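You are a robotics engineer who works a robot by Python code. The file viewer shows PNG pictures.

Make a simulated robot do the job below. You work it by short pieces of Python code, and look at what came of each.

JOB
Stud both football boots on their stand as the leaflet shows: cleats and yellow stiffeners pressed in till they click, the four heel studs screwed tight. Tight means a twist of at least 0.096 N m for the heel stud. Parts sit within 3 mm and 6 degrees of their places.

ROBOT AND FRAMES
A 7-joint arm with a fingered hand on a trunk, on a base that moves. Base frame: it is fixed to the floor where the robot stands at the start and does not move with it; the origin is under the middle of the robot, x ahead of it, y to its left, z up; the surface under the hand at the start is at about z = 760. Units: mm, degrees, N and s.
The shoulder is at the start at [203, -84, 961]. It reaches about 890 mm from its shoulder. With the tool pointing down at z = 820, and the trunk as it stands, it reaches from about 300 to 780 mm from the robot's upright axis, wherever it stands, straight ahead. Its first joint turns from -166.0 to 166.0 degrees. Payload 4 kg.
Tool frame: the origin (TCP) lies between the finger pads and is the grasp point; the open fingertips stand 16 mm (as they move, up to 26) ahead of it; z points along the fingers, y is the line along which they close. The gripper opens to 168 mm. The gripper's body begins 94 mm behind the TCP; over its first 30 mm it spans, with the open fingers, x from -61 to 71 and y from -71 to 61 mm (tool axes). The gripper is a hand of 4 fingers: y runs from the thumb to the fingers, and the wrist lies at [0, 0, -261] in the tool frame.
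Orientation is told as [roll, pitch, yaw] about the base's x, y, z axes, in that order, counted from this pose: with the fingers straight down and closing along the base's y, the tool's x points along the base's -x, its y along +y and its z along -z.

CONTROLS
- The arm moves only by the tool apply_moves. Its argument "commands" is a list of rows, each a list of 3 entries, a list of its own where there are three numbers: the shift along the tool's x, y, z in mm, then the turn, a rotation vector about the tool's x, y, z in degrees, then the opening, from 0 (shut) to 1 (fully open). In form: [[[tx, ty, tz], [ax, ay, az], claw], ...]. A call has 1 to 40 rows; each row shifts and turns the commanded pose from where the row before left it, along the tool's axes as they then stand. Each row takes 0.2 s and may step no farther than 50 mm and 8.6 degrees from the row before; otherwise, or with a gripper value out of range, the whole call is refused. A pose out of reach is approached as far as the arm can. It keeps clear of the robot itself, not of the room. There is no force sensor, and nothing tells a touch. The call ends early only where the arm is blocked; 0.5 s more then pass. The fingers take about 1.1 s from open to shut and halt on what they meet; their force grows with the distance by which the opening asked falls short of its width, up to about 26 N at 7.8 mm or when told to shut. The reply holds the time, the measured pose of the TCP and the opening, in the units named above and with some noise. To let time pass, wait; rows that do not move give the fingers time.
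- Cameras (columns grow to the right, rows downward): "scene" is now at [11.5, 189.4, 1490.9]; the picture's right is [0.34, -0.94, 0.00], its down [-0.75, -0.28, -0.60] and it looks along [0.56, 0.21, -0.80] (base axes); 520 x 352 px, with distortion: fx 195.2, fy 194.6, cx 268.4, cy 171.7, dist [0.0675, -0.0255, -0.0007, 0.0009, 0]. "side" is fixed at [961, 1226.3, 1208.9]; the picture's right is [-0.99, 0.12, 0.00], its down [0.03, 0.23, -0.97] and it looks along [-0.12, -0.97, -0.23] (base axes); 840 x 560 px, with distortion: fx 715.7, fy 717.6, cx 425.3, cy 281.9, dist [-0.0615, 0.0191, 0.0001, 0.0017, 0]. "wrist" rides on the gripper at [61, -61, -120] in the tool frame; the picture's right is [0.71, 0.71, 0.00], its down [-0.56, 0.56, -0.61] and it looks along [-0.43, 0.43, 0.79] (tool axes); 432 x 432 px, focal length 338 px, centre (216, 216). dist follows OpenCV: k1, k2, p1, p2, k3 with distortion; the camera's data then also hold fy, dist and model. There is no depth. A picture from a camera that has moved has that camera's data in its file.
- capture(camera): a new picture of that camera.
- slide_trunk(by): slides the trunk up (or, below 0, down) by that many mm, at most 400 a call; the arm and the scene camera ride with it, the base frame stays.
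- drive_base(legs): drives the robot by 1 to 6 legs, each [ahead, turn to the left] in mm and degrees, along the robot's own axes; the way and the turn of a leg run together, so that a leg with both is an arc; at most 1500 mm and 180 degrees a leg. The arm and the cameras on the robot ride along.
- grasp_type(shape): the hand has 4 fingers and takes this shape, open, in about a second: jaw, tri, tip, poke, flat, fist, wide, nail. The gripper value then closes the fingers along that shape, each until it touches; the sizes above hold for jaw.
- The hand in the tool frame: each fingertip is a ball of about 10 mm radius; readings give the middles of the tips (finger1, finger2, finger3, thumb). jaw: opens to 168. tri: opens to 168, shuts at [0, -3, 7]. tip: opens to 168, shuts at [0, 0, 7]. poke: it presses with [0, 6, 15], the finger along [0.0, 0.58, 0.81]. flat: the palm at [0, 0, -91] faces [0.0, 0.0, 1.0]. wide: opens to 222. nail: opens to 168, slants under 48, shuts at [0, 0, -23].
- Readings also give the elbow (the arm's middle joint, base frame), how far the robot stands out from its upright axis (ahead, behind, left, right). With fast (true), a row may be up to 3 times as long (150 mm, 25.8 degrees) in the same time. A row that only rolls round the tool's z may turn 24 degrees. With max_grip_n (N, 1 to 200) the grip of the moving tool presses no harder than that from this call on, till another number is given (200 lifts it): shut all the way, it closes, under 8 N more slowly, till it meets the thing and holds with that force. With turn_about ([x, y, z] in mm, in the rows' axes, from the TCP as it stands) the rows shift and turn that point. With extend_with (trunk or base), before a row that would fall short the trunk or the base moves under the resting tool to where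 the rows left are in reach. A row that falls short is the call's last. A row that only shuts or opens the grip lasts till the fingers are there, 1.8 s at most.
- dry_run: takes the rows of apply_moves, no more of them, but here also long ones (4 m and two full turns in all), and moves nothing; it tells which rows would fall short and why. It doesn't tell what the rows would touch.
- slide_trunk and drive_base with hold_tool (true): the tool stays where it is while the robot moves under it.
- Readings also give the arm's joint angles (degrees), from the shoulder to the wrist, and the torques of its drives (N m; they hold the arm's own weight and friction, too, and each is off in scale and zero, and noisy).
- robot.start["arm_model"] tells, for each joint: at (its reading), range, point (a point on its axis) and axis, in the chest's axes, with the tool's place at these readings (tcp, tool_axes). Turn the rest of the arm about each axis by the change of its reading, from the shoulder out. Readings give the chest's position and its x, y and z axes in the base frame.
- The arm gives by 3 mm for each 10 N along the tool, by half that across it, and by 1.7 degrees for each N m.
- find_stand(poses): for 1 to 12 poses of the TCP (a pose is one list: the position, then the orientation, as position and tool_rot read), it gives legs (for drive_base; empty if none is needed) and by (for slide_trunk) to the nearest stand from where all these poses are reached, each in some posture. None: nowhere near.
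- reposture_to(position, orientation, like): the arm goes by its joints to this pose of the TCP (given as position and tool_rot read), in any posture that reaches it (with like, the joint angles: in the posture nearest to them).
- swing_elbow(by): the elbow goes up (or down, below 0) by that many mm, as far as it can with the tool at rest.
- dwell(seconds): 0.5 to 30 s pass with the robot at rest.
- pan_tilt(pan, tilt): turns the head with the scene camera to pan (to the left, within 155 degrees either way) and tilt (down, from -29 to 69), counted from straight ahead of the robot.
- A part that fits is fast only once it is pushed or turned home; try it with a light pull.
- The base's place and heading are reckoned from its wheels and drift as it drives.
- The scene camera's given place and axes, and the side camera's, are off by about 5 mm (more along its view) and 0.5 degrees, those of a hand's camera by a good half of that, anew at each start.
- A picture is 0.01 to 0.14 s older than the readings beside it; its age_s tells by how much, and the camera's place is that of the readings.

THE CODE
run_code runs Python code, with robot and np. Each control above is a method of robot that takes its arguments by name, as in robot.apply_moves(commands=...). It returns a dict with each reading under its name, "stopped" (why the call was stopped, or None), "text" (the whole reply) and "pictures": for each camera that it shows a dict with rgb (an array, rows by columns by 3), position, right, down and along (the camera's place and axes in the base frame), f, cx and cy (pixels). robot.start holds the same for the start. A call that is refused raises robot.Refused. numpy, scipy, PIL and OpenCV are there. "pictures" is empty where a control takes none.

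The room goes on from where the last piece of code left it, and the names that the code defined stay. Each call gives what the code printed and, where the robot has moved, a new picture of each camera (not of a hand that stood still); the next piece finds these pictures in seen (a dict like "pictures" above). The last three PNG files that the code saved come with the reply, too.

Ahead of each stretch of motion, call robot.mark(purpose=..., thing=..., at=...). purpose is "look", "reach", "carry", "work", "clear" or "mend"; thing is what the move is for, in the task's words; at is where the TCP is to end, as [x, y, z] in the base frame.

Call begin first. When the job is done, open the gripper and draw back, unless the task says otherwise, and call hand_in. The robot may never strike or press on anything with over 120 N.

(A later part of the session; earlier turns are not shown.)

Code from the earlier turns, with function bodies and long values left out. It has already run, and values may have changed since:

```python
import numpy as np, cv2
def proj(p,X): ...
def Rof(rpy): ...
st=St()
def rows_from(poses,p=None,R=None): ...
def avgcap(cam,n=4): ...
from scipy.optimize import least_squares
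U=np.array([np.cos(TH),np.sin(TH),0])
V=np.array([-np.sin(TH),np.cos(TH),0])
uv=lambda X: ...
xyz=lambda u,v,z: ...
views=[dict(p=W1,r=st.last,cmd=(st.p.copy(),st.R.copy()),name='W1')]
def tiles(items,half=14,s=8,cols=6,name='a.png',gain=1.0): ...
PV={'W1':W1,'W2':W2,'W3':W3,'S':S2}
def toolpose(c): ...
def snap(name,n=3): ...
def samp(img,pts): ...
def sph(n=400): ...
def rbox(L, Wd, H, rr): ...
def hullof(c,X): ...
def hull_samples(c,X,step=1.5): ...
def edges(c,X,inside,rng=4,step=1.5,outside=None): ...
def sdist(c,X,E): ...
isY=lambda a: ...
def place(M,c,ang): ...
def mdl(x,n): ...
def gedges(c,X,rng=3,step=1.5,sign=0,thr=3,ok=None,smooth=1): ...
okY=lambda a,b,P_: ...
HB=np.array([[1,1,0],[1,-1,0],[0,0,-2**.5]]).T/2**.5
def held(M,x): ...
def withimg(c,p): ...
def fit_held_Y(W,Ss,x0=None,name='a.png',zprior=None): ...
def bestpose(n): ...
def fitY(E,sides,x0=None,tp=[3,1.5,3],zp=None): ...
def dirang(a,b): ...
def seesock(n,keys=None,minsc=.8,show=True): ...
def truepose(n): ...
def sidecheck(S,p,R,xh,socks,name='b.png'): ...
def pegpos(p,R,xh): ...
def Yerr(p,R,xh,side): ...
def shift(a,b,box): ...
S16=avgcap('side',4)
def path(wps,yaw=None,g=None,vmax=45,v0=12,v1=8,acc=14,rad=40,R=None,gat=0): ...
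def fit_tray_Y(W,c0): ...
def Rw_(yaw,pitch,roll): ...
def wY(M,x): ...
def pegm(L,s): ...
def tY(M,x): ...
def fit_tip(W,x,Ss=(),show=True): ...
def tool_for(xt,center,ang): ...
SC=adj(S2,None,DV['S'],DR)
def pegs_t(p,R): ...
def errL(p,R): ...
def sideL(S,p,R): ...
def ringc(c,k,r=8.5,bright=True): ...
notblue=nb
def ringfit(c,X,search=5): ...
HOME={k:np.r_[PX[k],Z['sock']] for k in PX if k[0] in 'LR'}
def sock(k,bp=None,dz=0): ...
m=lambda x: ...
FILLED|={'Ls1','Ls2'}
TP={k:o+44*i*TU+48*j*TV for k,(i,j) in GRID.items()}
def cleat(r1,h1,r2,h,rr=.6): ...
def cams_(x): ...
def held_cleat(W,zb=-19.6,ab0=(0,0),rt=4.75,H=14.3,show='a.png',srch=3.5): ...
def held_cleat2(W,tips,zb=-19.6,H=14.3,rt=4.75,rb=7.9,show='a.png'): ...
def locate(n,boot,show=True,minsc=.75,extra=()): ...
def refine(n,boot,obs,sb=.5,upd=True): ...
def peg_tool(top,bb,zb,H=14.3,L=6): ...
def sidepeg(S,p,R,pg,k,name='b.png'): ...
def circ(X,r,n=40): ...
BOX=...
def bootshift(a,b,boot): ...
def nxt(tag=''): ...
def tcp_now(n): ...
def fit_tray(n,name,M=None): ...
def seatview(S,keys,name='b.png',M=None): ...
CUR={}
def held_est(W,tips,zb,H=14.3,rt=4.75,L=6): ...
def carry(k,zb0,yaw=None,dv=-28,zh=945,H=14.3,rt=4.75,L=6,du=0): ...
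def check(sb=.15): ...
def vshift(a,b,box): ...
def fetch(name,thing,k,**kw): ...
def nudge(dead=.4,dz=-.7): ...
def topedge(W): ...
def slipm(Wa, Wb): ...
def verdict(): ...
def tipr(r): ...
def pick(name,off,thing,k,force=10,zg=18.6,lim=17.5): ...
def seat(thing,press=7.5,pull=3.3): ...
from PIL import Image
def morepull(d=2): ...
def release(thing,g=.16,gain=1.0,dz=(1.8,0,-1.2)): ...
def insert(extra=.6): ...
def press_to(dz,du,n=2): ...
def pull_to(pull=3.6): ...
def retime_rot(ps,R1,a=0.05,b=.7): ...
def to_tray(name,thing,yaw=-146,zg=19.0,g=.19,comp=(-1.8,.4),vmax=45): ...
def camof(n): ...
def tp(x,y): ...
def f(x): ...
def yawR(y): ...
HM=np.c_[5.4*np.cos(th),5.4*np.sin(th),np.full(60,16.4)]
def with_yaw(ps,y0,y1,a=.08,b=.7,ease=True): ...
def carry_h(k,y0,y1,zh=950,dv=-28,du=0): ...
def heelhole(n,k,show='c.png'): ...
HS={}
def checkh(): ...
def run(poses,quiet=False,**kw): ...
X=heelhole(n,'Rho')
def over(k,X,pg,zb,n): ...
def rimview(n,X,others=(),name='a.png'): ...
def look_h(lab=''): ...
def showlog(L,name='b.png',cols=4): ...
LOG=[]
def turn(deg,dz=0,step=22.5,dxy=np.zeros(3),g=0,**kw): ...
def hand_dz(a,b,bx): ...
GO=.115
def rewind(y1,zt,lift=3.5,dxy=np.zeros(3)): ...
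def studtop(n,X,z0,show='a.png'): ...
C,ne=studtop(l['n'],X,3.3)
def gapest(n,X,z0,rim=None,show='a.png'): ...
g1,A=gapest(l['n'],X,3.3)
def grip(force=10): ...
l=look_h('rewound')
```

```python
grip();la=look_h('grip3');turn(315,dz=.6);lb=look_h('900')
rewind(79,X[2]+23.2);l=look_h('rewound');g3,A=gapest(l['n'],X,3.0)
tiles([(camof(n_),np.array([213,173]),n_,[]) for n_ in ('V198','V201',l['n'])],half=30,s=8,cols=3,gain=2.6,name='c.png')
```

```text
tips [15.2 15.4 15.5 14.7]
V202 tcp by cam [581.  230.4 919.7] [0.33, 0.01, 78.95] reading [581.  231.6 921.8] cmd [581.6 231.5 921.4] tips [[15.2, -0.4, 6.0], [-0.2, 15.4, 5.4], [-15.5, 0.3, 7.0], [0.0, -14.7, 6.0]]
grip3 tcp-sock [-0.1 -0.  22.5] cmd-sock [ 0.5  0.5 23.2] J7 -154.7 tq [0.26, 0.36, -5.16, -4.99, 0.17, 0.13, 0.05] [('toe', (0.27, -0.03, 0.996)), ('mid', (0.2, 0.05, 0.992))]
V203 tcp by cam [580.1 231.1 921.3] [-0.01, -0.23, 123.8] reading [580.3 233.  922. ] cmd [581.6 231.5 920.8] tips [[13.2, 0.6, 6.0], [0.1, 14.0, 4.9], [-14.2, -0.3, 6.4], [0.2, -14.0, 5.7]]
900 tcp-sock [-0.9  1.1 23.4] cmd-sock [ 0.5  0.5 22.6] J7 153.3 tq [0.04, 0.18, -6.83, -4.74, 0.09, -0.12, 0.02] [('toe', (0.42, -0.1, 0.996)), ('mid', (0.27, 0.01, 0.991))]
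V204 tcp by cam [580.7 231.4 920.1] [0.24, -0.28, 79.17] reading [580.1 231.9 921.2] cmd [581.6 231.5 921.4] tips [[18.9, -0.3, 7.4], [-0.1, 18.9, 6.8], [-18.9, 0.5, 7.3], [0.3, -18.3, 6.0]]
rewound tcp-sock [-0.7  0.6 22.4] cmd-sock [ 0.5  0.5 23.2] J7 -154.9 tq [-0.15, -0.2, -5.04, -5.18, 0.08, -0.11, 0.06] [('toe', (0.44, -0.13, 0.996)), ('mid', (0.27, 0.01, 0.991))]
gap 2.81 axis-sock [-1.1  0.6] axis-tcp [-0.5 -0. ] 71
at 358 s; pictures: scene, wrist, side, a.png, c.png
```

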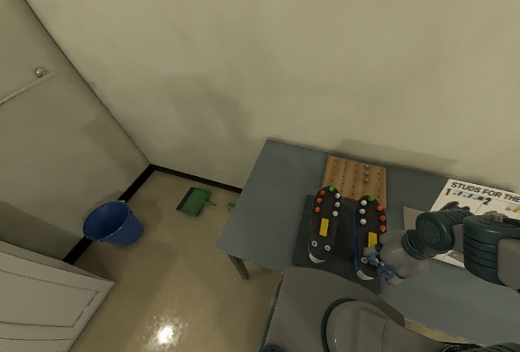

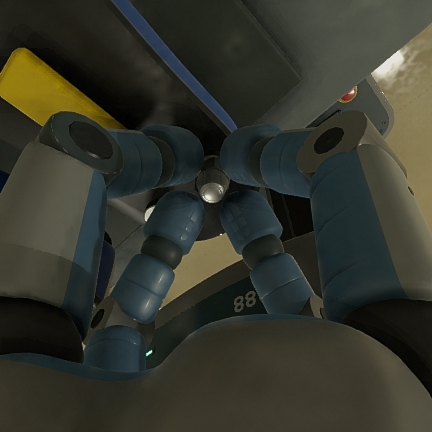

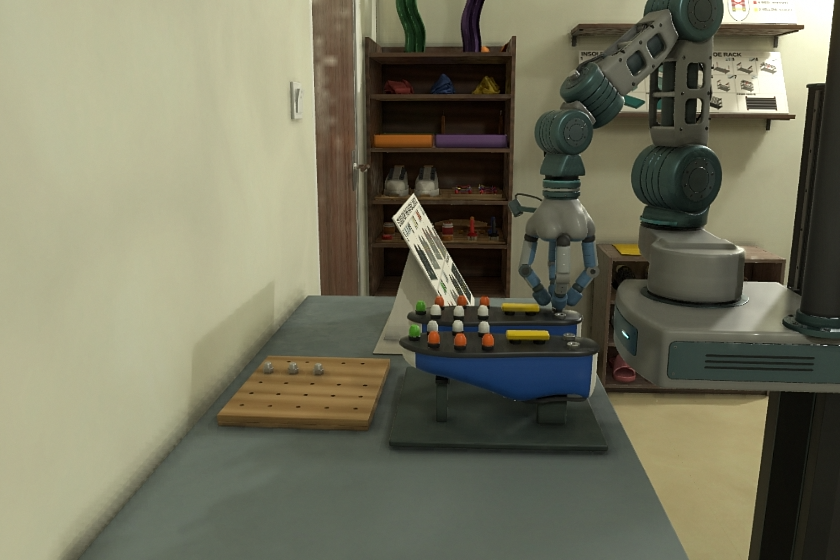

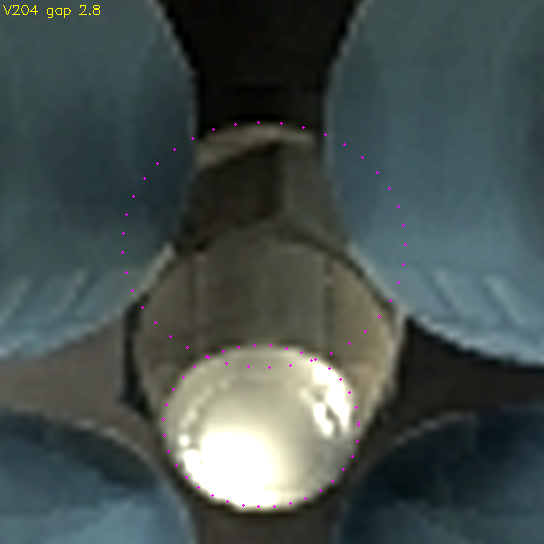

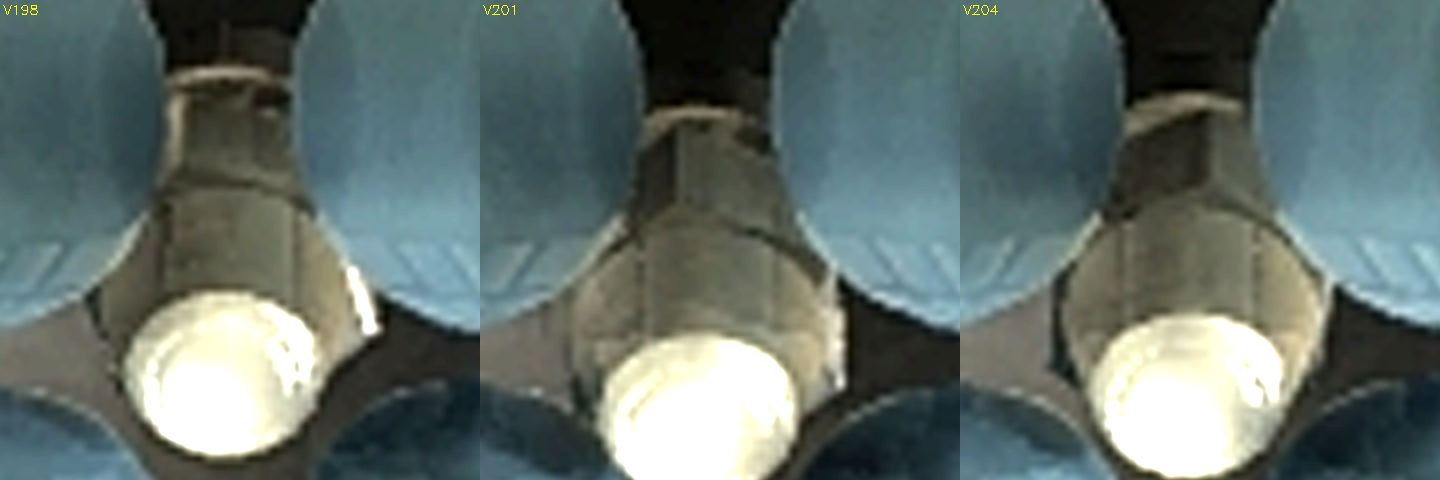

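```python
g=g3;tot=900;names=[]
while g>1.7 and len(names)<3:
    grip();turn(315,dz=.6);tot+=315;lb=look_h(str(tot))
    rewind(79,X[2]+g-.65+20.4);l=look_h('rewound');g,A=gapest(l['n'],X,g-.6);names.append(l['n'])
tiles([(camof(n_),np.array([213,173]),n_,[]) for n_ in names],half=30,s=8,cols=len(names),gain=2.6,name='c.png')
```

```text
tips [14.5 14.4 14.8 13.8]
V205 tcp by cam [580.  231.6 921.3] [0.1, -0.25, 123.77] reading [579.7 233.4 922.1] cmd [581.6 231.5 920.8] tips [[12.9, 0.4, 5.4], [0.5, 12.7, 5.6], [-13.2, -0.1, 6.3], [0.2, -12.6, 4.6]]
1215 tcp-sock [-1.2  1.4 23.4] cmd-sock [ 0.5  0.5 22.6] J7 153.5 tq [-0.17, -0.02, -7.12, -5.74, 0.15, 0.02, 0.08] [('toe', (0.41, -0.15, 0.996)), ('mid', (0.21, -0.05, 0.99))]
V206 tcp by cam [579.  231.1 922. ] [0.13, -0.12, 79.24] reading [578.9 230.2 921.5] cmd [581.6 231.5 920.8] tips [[19.5, 0.2, 7.0], [-0.3, 19.0, 8.0], [-19.3, 0.1, 7.1], [-0.1, -19.0, 7.8]]
rewound tcp-sock [-2.1 -0.3 23.5] cmd-sock [ 0.5  0.5 22.6] J7 -155.3 tq [0.52, 0.08, -5.54, -5.31, 0.05, -0.08, 0.08] [('toe', (0.43, -0.17, 0.995)), ('mid', (0.23, -0.04, 0.99))]
gap 2.21 axis-sock [-2.2  0.7] axis-tcp [-0.1  1.1] 66
tips [13.2 14.1 14.6 12.8]
V207 tcp by cam [580.9 231.1 922.8] [0.07, -0.1, 123.81] reading [580.8 232.1 922.3] cmd [581.6 231.5 920.2] tips [[12.3, 0.1, 4.6], [-0.6, 12.0, 6.7], [-13.3, 0.4, 5.9], [-0.3, -12.8, 6.3]]
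1530 tcp-sock [-0.2  0.6 24.3] cmd-sock [ 0.5  0.5 22. ] J7 152.4 tq [0.63, 0.65, -6.5, -5.04, -0.01, -0.12, 0.2] [('toe', (0.38, -0.89, 0.993)), ('mid', (-0.13, -0.43, 0.984))]
V208 tcp by cam [580.7 232.8 921.1] [0.51, 0.07, 79.3] reading [579.5 232.8 921.7] cmd [581.6 231.5 920.2] tips [[19.3, -0.5, 6.9], [-0.7, 19.0, 5.9], [-18.5, -0.3, 7.0], [0.3, -19.5, 7.3]]
rewound tcp-sock [-1.   1.8 23.2] cmd-sock [ 0.5  0.5 22. ] J7 -155.1 tq [0.35, 0.24, -5.65, -5.27, 0.05, -0.05, 0.08] [('toe', (0.38, -0.88, 0.992)), ('mid', (-0.12, -0.43, 0.985))]
gap 1.41 axis-sock [-2.  1.] axis-tcp [-1.  -0.8] 70
at 375 s; pictures: scene, wrist, side, a.png, c.png
```

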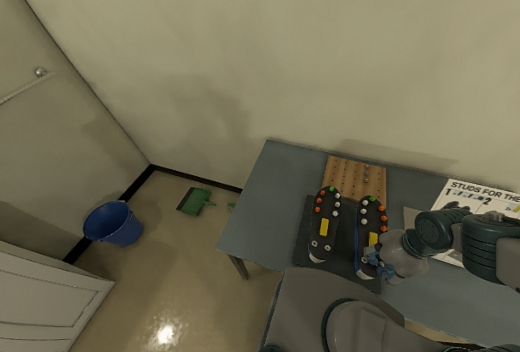

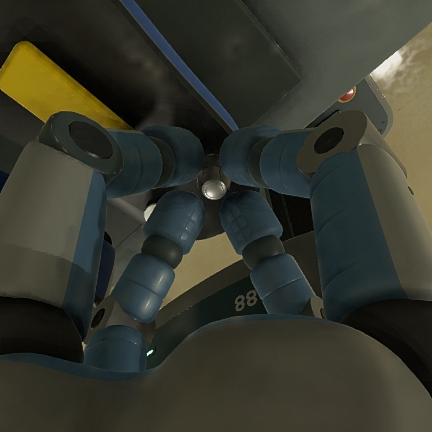

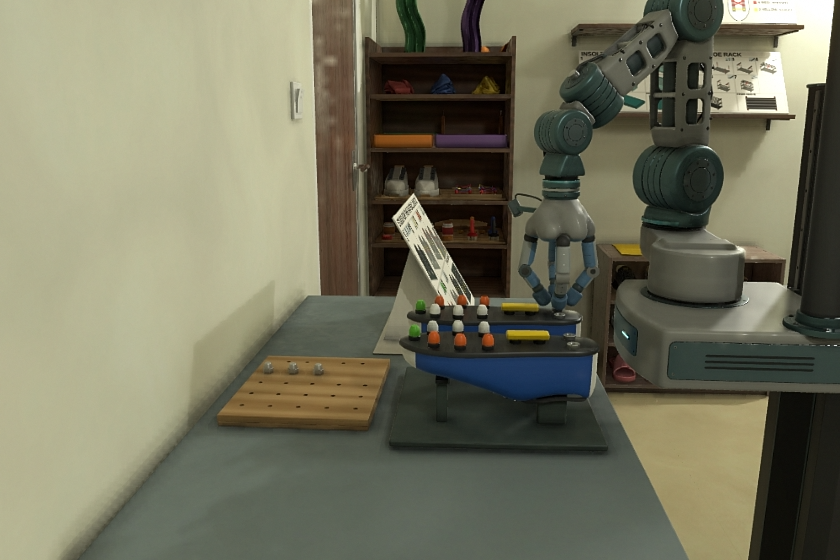

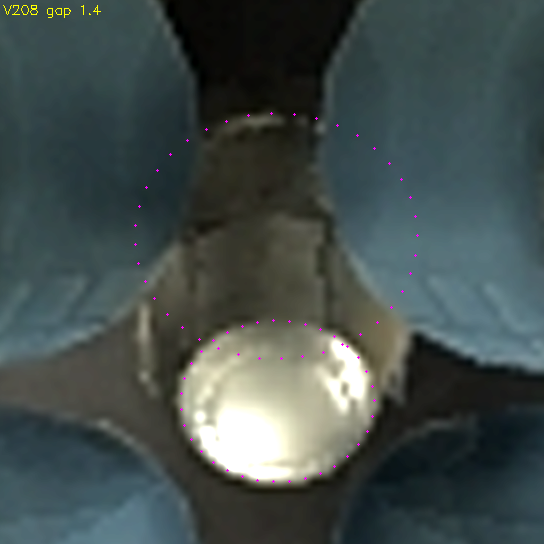

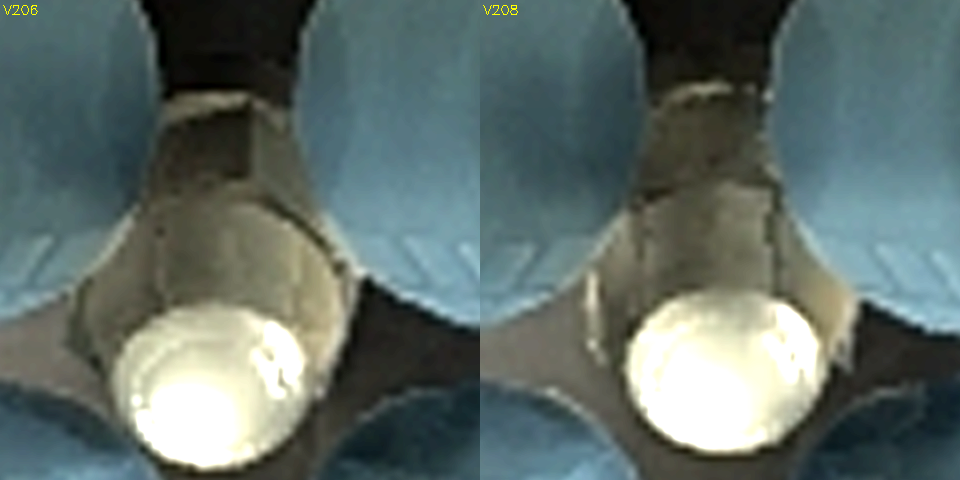

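```python
def tq7(): return st.last['joint torques'][6]
def toe_v(S0,S1,boot): return shift(S0,S1,BOX[boot][0][1])
def tighten(step=4,nmax=8,goal=.21,toe=.25):
    k=CUR['k'];S0=avgcap('side',4);out=[]
    for i in range(nmax):
        turn(step);S1=avgcap('side',4);t=toe_v(S0,S1,k[0]);out.append(tq7());print((i+1)*step,'tq7',tq7(),'J7',st.last['joint angles'][6],'toe',t)
        if tq7()>=goal or (t and abs(t[1])>toe): break
    return out
run([(np.r_[st.p[:2],X[2]+19.8]-.4*U-.2*V,st.R,GO)],quiet=True);grip();la=look_h('grip')
o=tighten();lb=look_h('tight');showlog(LOG[-2:])
```

```text
tips [14.7 14.9 12.1 14.5]
V209 tcp by cam [579.6 231.9 921.2] [0.43, -0.15, 78.86] reading [579.7 232.2 920.6] cmd [581.2 231.3 918. ] tips [[14.7, 0.9, 5.4], [-0.2, 14.9, 6.7], [-12.1, 0.1, 6.1], [0.0, -14.5, 5.9]]
grip tcp-sock [-1.4  1.1 22.7] cmd-sock [ 0.1  0.3 19.8] J7 -154.7 tq [0.19, 0.24, -5.09, -4.9, 0.01, -0.03, 0.04] [('toe', (0.37, -0.88, 0.992)), ('mid', (-0.11, -0.43, 0.986))]
4 tq7 0.08 J7 -152.2 toe (-0.09, -0.03, 0.999)
8 tq7 0.09 J7 -148.5 toe (-0.07, -0.04, 0.999)
12 tq7 0.12 J7 -144.7 toe (-0.05, -0.1, 0.999)
16 tq7 0.17 J7 -140.9 toe (-0.08, -0.11, 0.999)
20 tq7 0.11 J7 -137.1 toe (-0.08, -0.11, 0.999)
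24 tq7 0.12 J7 -133.0 toe (-0.09, -0.12, 0.999)
28 tq7 0.11 J7 -129.4 toe (-0.08, -0.12, 0.999)
32 tq7 0.12 J7 -125.3 toe (-0.08, -0.12, 0.999)
V210 tcp by cam [580.2 231.4 919.5] [0.21, -0.1, 47.18] reading [579.3 231.7 920.9] cmd [581.2 231.3 918. ] tips [[13.9, 0.2, 5.8], [0.1, 13.6, 5.9], [-12.1, 0.1, 6.1], [0.0, -14.5, 5.9]]
tight tcp-sock [-1.3  0.5 22. ] cmd-sock [ 0.1  0.3 19.8] J7 -125.3 tq [0.64, -0.11, -4.45, -3.31, 0.03, 0.24, 0.12] [('toe', (0.36, -0.96, 0.992)), ('mid', (-0.1, -0.44, 0.984))]
at 381 s; pictures: scene, wrist, side, b.png
```

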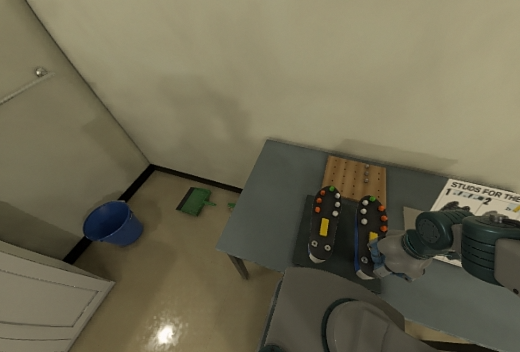

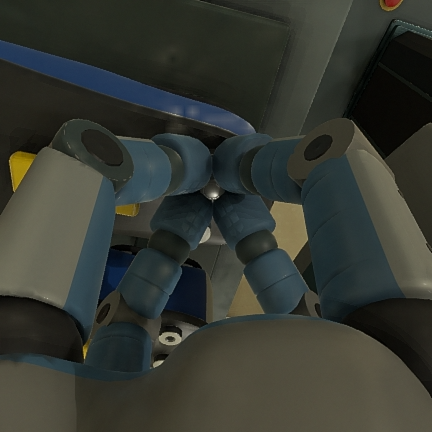

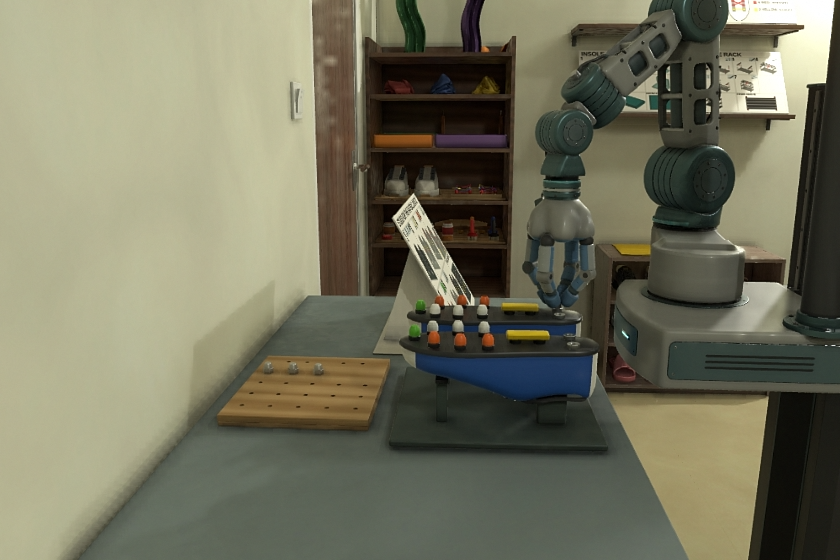

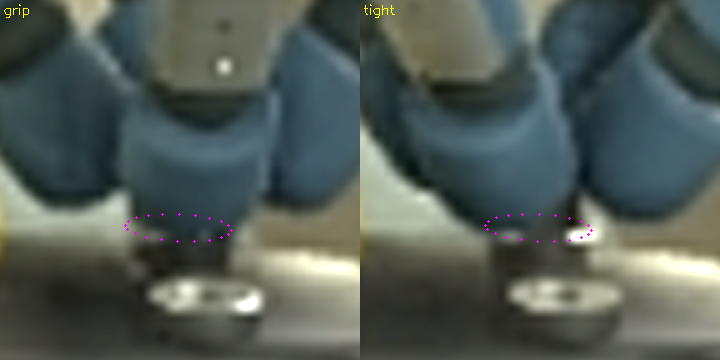

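```python
robot.mark(purpose='work',thing='heel stud',at=(X+[0,0,14.5]).tolist())
p0=st.p.copy()
run([(p0+[0,0,1],st.R,.148),(np.r_[p0[:2],X[2]+17],st.R,.148),(np.r_[p0[:2],X[2]+14],st.R,.148)],quiet=True)
l=look_h('low');g,A=gapest(l['n'],X,1.0);showlog(LOG[-1:])
```

```text
V211 tcp by cam [580.4 232.  913.2] [0.14, -0.04, 47.04] reading [579.  232.6 912.5] cmd [581.2 231.3 912.2] tips [[23.3, 0.4, 6.7], [0.2, 22.2, 6.4], [-23.1, -0.2, 7.1], [0.4, -23.1, 7.1]]
low tcp-sock [-1.4  1.3 14.6] cmd-sock [ 0.1  0.3 14. ] J7 -125.1 tq [0.47, -0.05, -6.31, -5.01, 0.07, -0.06, 0.06] [('toe', (0.37, -0.92, 0.992)), ('mid', (-0.12, -0.42, 0.981))]
gap 1.36 axis-sock [-1.4  0.9] axis-tcp [ 0.  -0.4] 71
at 382 s; pictures: scene, wrist, side, a.png, b.png
```

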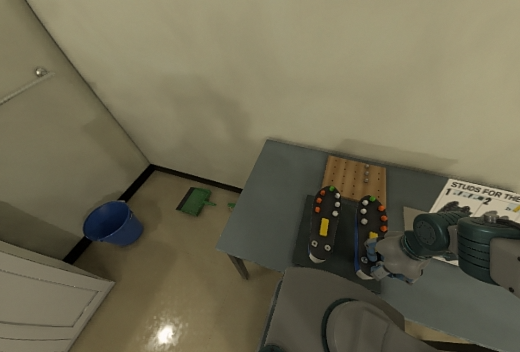

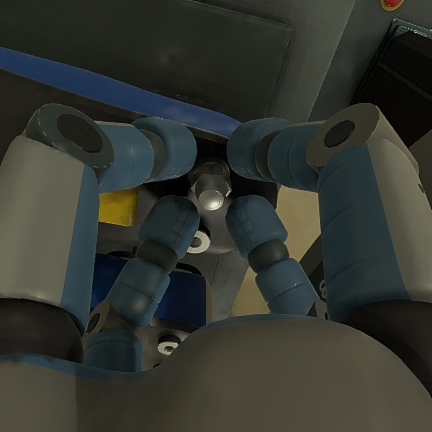

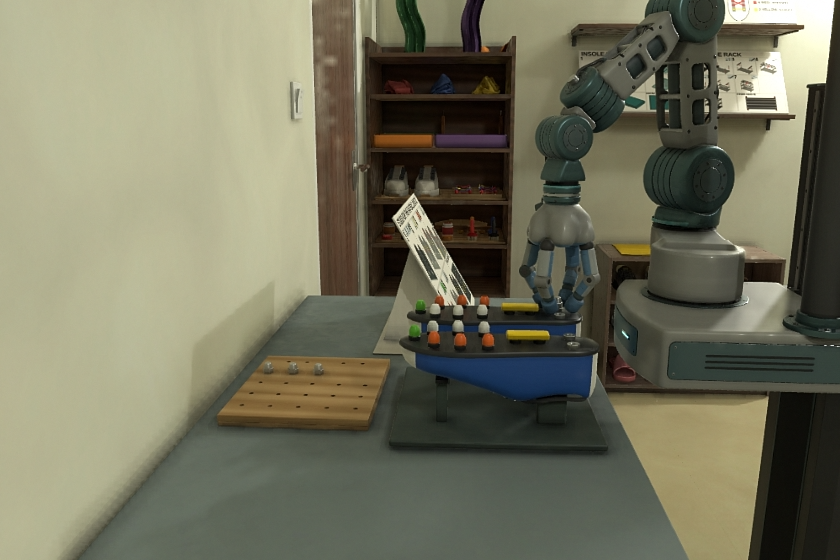

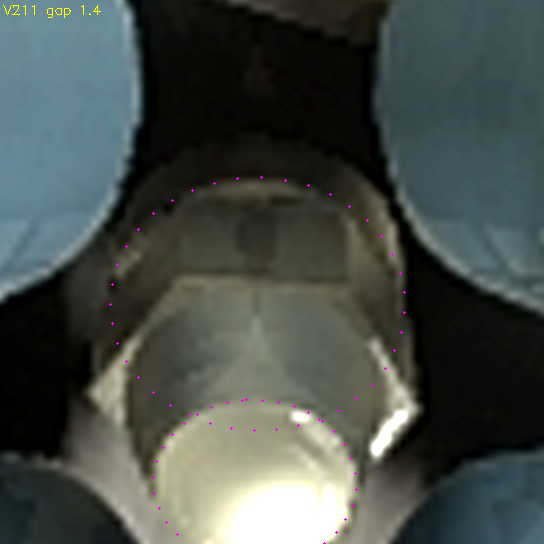

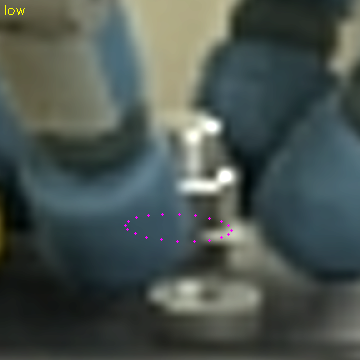

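```python
def big(n,cen,half,s,gain,gam=.7):
    c=camof(n);M=np.array([[1/s,0,cen[0]-half],[0,1/s,cen[1]-half]],np.float32)
    t=cv2.warpAffine(c['rgb'],M,(2*half*s,2*half*s),flags=cv2.INTER_CUBIC|cv2.WARP_INVERSE_MAP)
    return np.clip(255*(t/255*gain)**gam,0,255).astype(np.uint8)
ims=[]
for n_ in ('V201','V204','V206','V208','V211'):
    C,_=studtop(n_,X,2,show=None);cen=proj(camof(n_),C+[0,0,7])[0];im=big(n_,cen,26,9,3.0);cv2.putText(im,n_,(3,14),cv2.FONT_HERSHEY_SIMPLEX,.5,(255,255,0),1);ims.append(im)
S=avgcap('side',24);q=proj(SC,X+[0,0,6])[0];M=np.array([[1/18,0,q[0]-13],[0,1/18,q[1]-13]],np.float32)
t=cv2.warpAffine(S['rgb'],M,(468,468),flags=cv2.INTER_CUBIC|cv2.WARP_INVERSE_MAP);t=np.clip(t*1.2,0,255).astype(np.uint8)
for z in (0,8.6,16.4):
    for m in proj(SC,circ(X-1.4*U+.9*V+[0,0,z],8.6 if z<10 else 5.4))[::2]: cv2.circle(t,tuple(np.round((m-q+13)*18).astype(int)),1,(255,0,255),-1)
ims.append(t)
Image.fromarray(np.vstack([np.hstack(ims[:3]),np.hstack(ims[3:])])).save('a.png')
```

```text
at 382 s; pictures: a.png
```

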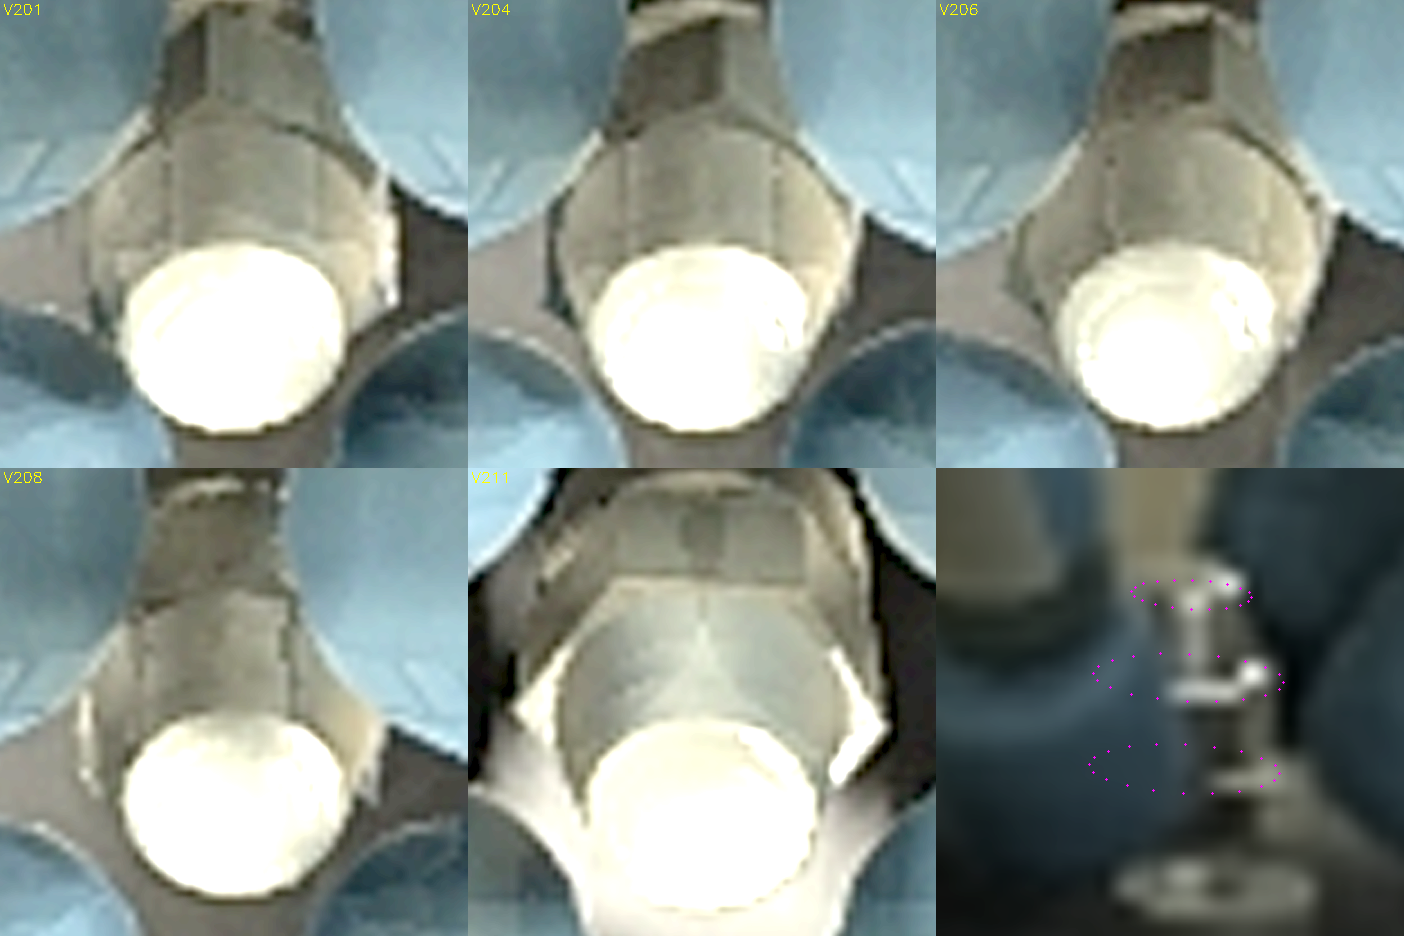

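```python
r=run([(st.p.copy(),st.R,0)]*3,max_grip_n=20,quiet=True);print(r['fingertips'],tq7())
run([(st.p+[0,0,-2.2],st.R,0)],quiet=True);la=look_h('hexgrip')
o=tighten(step=2.5,nmax=7,goal=.25,toe=.3);lb=look_h('tight');showlog(LOG[-2:])
```

```text
[[14.9, 0.7, 5.9], [-0.2, 15.9, 5.7], [-14.8, 0.0, 5.6], [-0.4, -14.5, 5.7]] 0.01
V212 tcp by cam [579.5 231.8 911.6] [0.23, -0.07, 46.89] reading [579.  232.3 910.8] cmd [581.2 231.3 910. ] tips [[14.9, 0.7, 5.9], [-0.2, 15.9, 5.7], [-14.8, 0.0, 5.6], [-0.4, -14.5, 5.7]]
hexgrip tcp-sock [-1.8  1.1 13. ] cmd-sock [ 0.1  0.3 11.8] J7 -124.9 tq [-0.23, 0.32, -5.15, -4.42, -0.01, -0.16, 0.0] [('toe', (0.6, -0.6, 0.994)), ('mid', (0.16, -0.24, 0.989))]
2.5 tq7 0.11 J7 -122.4 toe (0.01, -0.16, 0.997)
5.0 tq7 0.21 J7 -120.3 toe (-0.02, -0.25, 0.997)
7.5 tq7 0.2 J7 -119.0 toe (-0.11, -0.23, 0.996)
10.0 tq7 0.23 J7 -116.6 toe (-0.13, -0.27, 0.997)
12.5 tq7 0.25 J7 -114.5 toe (-0.13, -0.37, 0.996)
V213 tcp by cam [579.5 231.4 912.3] [0.19, 0.02, 34.96] reading [579.1 232.1 910.9] cmd [581.2 231.3 910. ] tips [[14.9, 0.7, 5.9], [-0.2, 15.9, 5.7], [-14.8, 0.0, 5.6], [-0.4, -14.5, 5.7]]
tight tcp-sock [-1.8  0.8 13.4] cmd-sock [ 0.1  0.3 11.8] J7 -114.5 tq [0.83, 0.97, -6.55, -5.68, 0.46, -0.23, 0.25] [('toe', (0.51, -0.93, 0.993)), ('mid', (0.03, -0.43, 0.983))]
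at 387 s; pictures: scene, wrist, side, b.png
```

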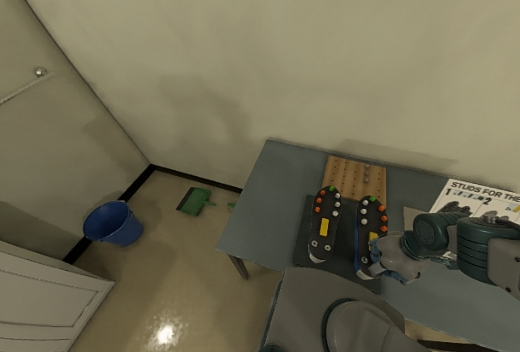

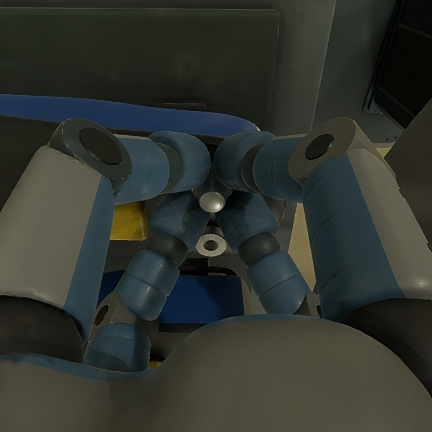

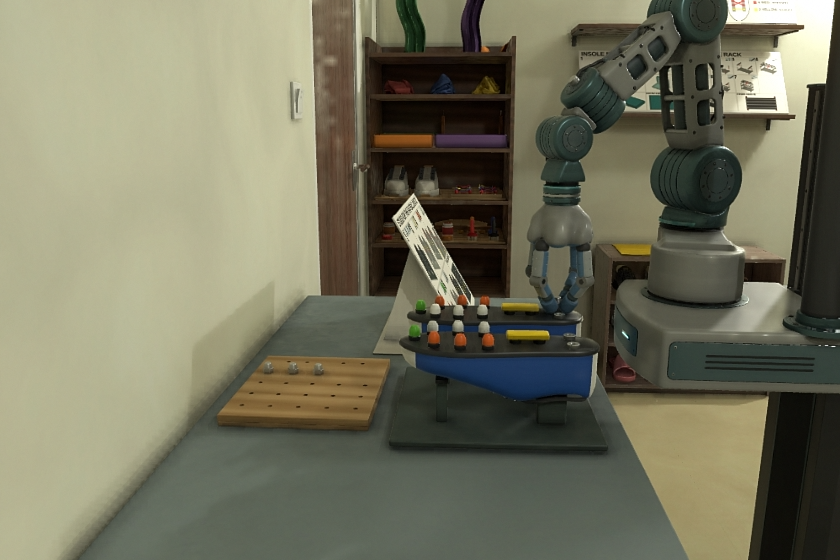

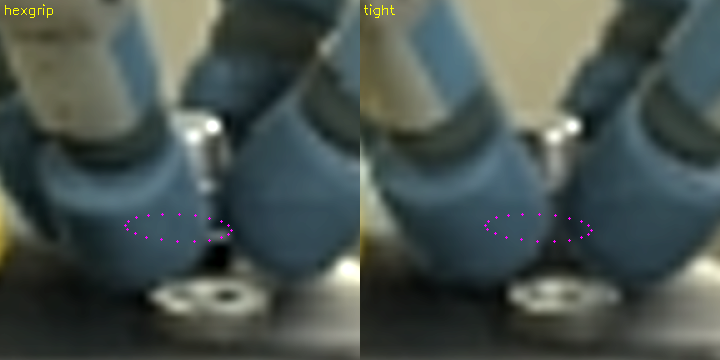

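```python
def fetch_h(name,k,comp=(-.5,1.0),zg=19.3,y1=34,via=True):
    if via:
        robot.mark(purpose='clear',thing='heel stud',at=(st.p+[0,0,40]).tolist())
        run([(st.p.copy(),st.R,.148)],quiet=True)
    T=TP[name]+comp[0]*U+comp[1]*V;p0=st.p.copy();pu=uv(p0);tu=uv(T)
    robot.mark(purpose='reach',thing='heel stud',at=(TP[name]+[0,0,zg]).tolist())
    wps=[np.r_[p0[:2],960],xyz(895,pu[1]+(tu[1]-pu[1])*np.clip((895-pu[0])/(tu[0]-pu[0]),0,1),956),T+[0,0,95],T+[0,0,zg]]
    ps=path(wps,v0=8,v1=3,acc=9,rad=32,g=.2,gat=3)
    ps,fast=with_yaw(ps,st.yaw,y1,a=.07,b=.72)
    d=robot.dry_run(commands=rows_from(ps))['text']
    if not d.startswith('every'): print(d);return None
    r=run(ps,fast=bool(fast));n=nxt();snap(n);off=fit_tray(n,name,M=HM)
    S=avgcap('side',4);print('L',bootshift(S16,S,'L'));print('R',bootshift(SR0,S,'R'))
    tiles([(S,proj(SC,HOME[j]+[0,0,8])[0],j,np.vstack([proj(SC,circ(HOME[j]+[0,0,1.2+z],8.6 if z<10 else 5.4))[::2] for z in (0,16.4)])) for j in ('Rho','Rhi','Lhi','Lho')],half=14,s=13,cols=4,gain=1.3,name='b.png')
    zb=pick(name,off,'heel stud',k,zg=19.3,lim=17.8)
    Wb=views[-1]['p'];p0=st.p.copy();r=run([(p0+[0,0,d],st.R,0) for d in (2,4.5)],quiet=True);Wc=snap(nxt());print('more slip',slipm(Wb,Wc))
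    return zb
SR0=LOG[0]['S']
FILLED.add('Rho');zb=fetch_h('H4','Rhi')
```

```text
rows 17 turn/row 0.1
t 391.8 pos [1006.8, 59.0, 796.8] rot [0.3, 0.1, 34.1] gap 35.4 stop None | cmd [1006.5   57.9  796. ] [ 0.  0. 34.]
  q [53.0, -63.4, 64.1, 60.2, -0.3, 55.8, -126.4] tq [0.34, -0.15, -17.69, -6.11, 0.03, -0.09, 0.07] chest z 1108.4
V214 tcp by cam [978.6 234.9 797.8] [0.23, -0.02, 34.25] reading [980.4 236.4 796.8] cmd [980.3 235.2 796. ] tips [[27.3, -0.8, 6.1], [0.0, 26.0, 5.6], [-26.7, 0.1, 6.5], [0.5, -26.1, 5.7]]
seen part - tcp [ -0.   -0.1 -20.6] 71
L [('toe', (0.16, -0.09, 0.949)), ('side', (-0.18, -0.23, 0.994)), ('heel', (0.45, -0.05, 0.991))]
R [('toe', (0.33, -0.86, 0.993)), ('mid', (0.03, -0.41, 0.982)), ('heel', (0.32, -0.25, 0.944))]
V215 tcp by cam [978.7 233.4 795.9] [0.26, 0.02, 34.07] reading [979.9 235.8 797.2] cmd [980.3 235.2 795.1] tips [[27.3, -0.8, 6.1], [0.0, 26.0, 5.6], [-26.7, 0.1, 6.5], [0.5, -26.1, 5.7]]
seen part - tcp [  0.2   1.1 -19.8] 70
V216 tcp by cam [980.4 233.9 798.8] [0.14, -0.15, 34.15] reading [979.4 235.5 797.9] cmd [980.3 235.2 795.1] tips [[14.8, 0.7, 5.1], [0.6, 12.2, 4.3], [-11.9, 0.2, 5.7], [-0.2, -13.7, 4.8]]
V217 tcp by cam [979.8 233.4 798.9] [0.27, 0.04, 34.13] reading [979.1 235.8 799.2] cmd [980.3 235.2 799.1] tips [[14.8, 0.7, 5.1], [-0.1, 13.8, 4.9], [-11.9, 0.2, 5.7], [-0.2, -13.7, 4.8]]
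zb -20.76 slip px (-0.26, -0.72, 0.959) (np.float64(2.3), np.float64(0.74))
V218 tcp by cam [979.6 234.9 803.7] [0.24, -0.0, 34.1] reading [979.7 236.  803.1] cmd [980.3 235.2 803.6] tips [[14.8, -0.2, 6.0], [-0.1, 13.8, 4.9], [-12.4, -0.6, 5.2], [-0.2, -13.7, 4.8]]
more slip (np.float64(-0.4), np.float64(0.92))
at 396 s; pictures: scene, wrist, side, b.png, a.png, c.png
```

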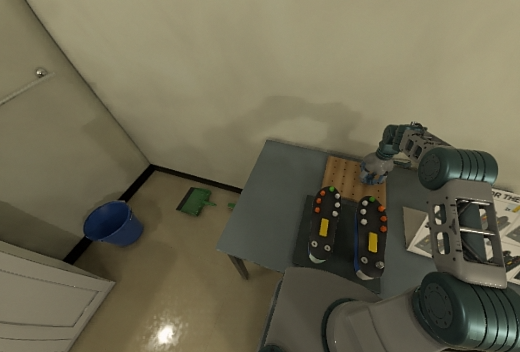

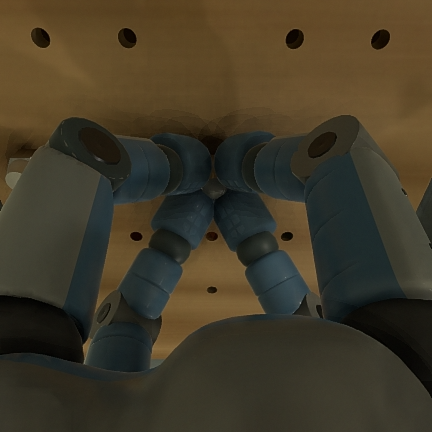

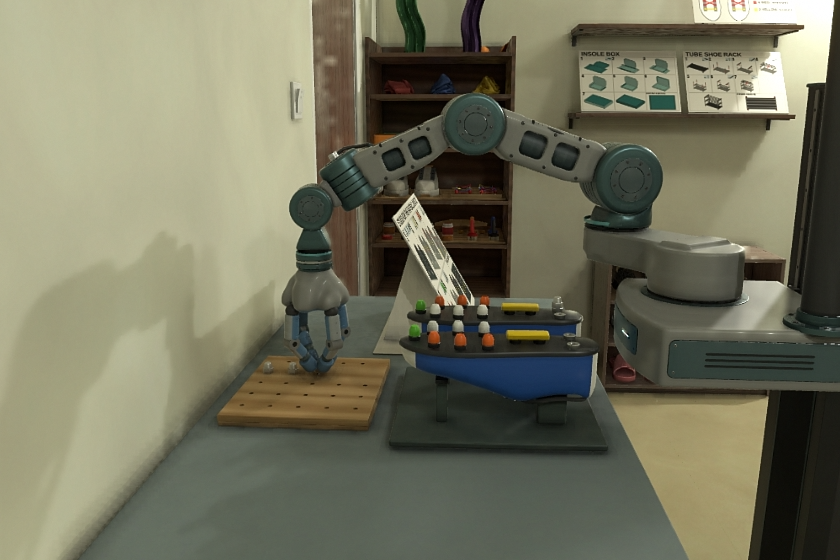

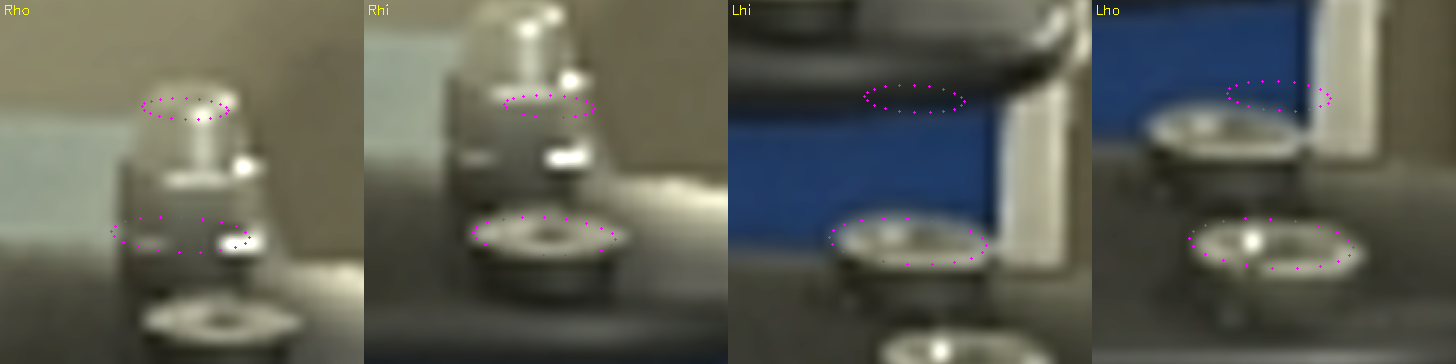

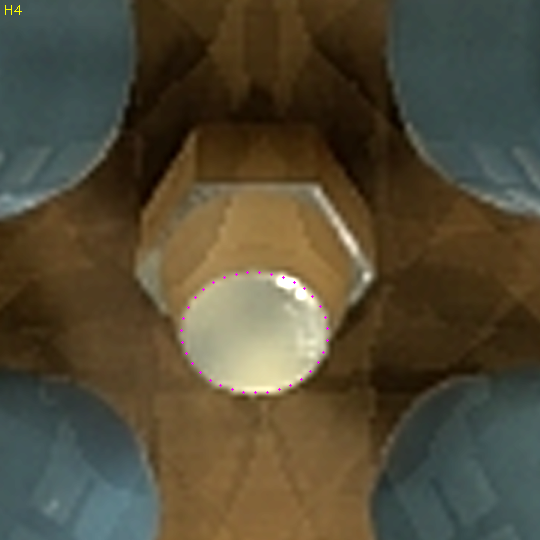

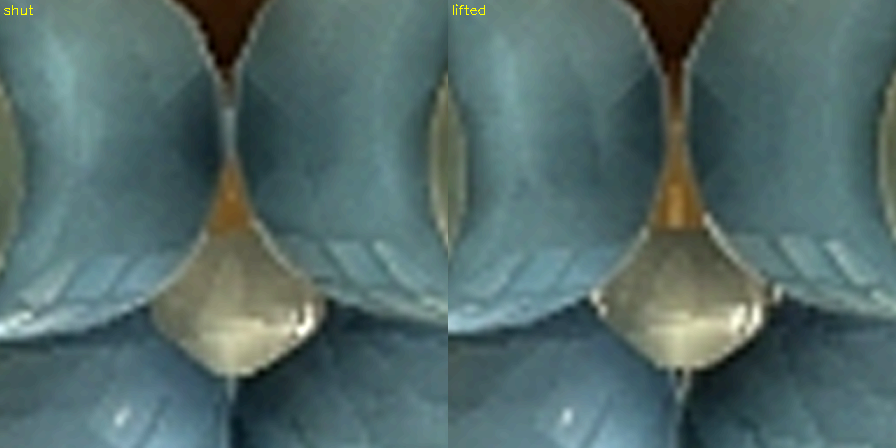

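```python
def arrive(k,y0=34,y1=34,zb=-22.4):
    n=carry_h(k,y0,y1);X=heelhole(n,k);W=PV[n];t=np.array(st.last['fingertips']);fc=(HB.T@np.array([(t[0,0]+t[2,0])/2,(t[1,1]+t[3,1])/2,0]))[:2]
    pg=held_est(W,t,zb,16.4,5.4,5.8);ab=(HB.T@pg)[:2];ab=np.clip((ab+fc+[.3,.1])/3,-.8,1.);pg=HB@np.r_[ab,zb-5.8]
    p,R=tcp_now(n);print('pg',HB.T@pg,'err',uv(p+R@pg-X));return n,X,pg
zb=-22.4
n,X,pg=arrive('Rhi')
```

```text
t 399.6 pos [622.0, 193.7, 951.4] rot [0.3, 0.1, 34.1] gap 15.3 stop None | cmd [626.3 192.8 950. ] [ 0.  0. 34.]
  q [82.9, -126.9, -7.7, 136.8, -0.3, 50.9, -92.8] tq [0.11, 0.62, -5.28, -6.22, -0.07, 0.11, -0.02] chest z 1100.8
V219 tcp by cam [580.5 300.6 951.5] [0.2, -0.1, 34.08] reading [577.9 300.8 951.4] cmd [582.3 300.6 950. ] tips [[13.7, 0.0, 4.5], [0.1, 12.9, 5.2], [-12.4, -0.6, 5.2], [-0.1, -12.8, 4.6]]
hole [580.3 273.4 898.2] 0.83 ring [580.5 273.2 898.2] home [581.9 272.6 897. ]
fingers [0.49, 0.42] top 1.09 -0.03 base b 0.52
pg [  0.5   0.1 -28.2] err [-1.8 27.4 25. ]
at 400 s; pictures: scene, wrist, side, c.png, a.png
```

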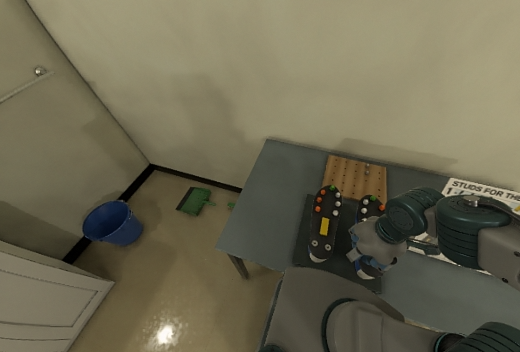

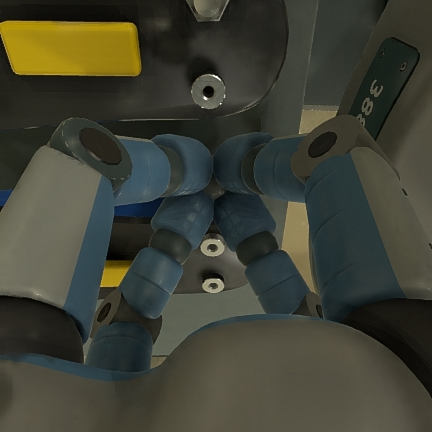

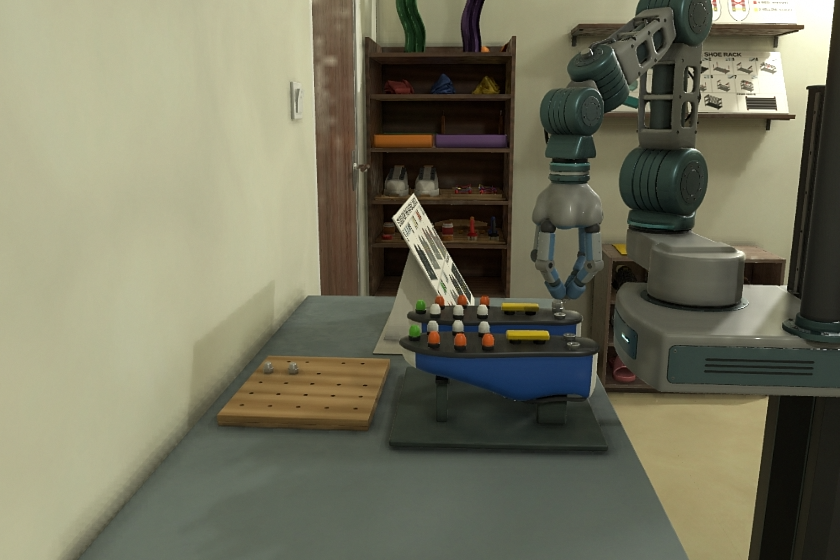

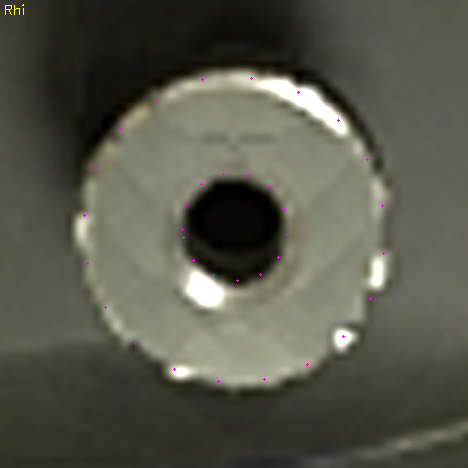

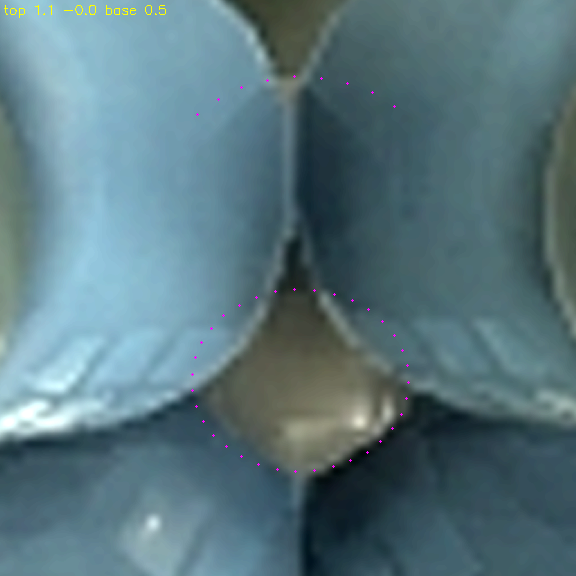

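```python
def over(k,X,pg,zb,n,keep=.65):
    p,R=tcp_now(n);e=p+R@pg-X;tgt=st.p-e-(1-keep)*(st.p-p);tgt[2]=X[2]-(R@pg)[2]+3
    assert 925<tgt[2]<935,tgt
    robot.mark(purpose='carry',thing='heel stud',at=tgt.tolist())
    r=run(path([tgt+[0,0,8],tgt],v0=8,v1=3,acc=5,rad=12));HS[k]=X;CUR.update(k=k,pg=pg,zb=zb,X=X);e=checkh();rimview(views[-1]['name'],X);return e
e=over('Rhi',X,pg,zb,n)
```

```text
t 401.1 pos [619.0, 167.7, 930.0] rot [0.3, 0.1, 34.1] gap 14.7 stop None | cmd [622.1 165.7 929.4] [ 0.  0. 34.]
  q [84.1, -122.3, -7.3, 141.6, -0.3, 45.7, -98.6] tq [0.24, 0.03, -5.49, -5.74, 0.11, 0.03, 0.06] chest z 1100.8
V220 tcp by cam [580.9 273.1 930.3] [0.15, -0.03, 34.11] reading [579.5 274.7 930. ] cmd [583.  273.3 929.4] tips [[13.7, 0.0, 4.5], [0.1, 12.9, 5.2], [-12.4, -0.6, 5.2], [-0.1, -12.8, 4.6]]
tip err [-0.8  0.5  3.7]
at 401 s; pictures: scene, wrist, side, b.png, a.png
```

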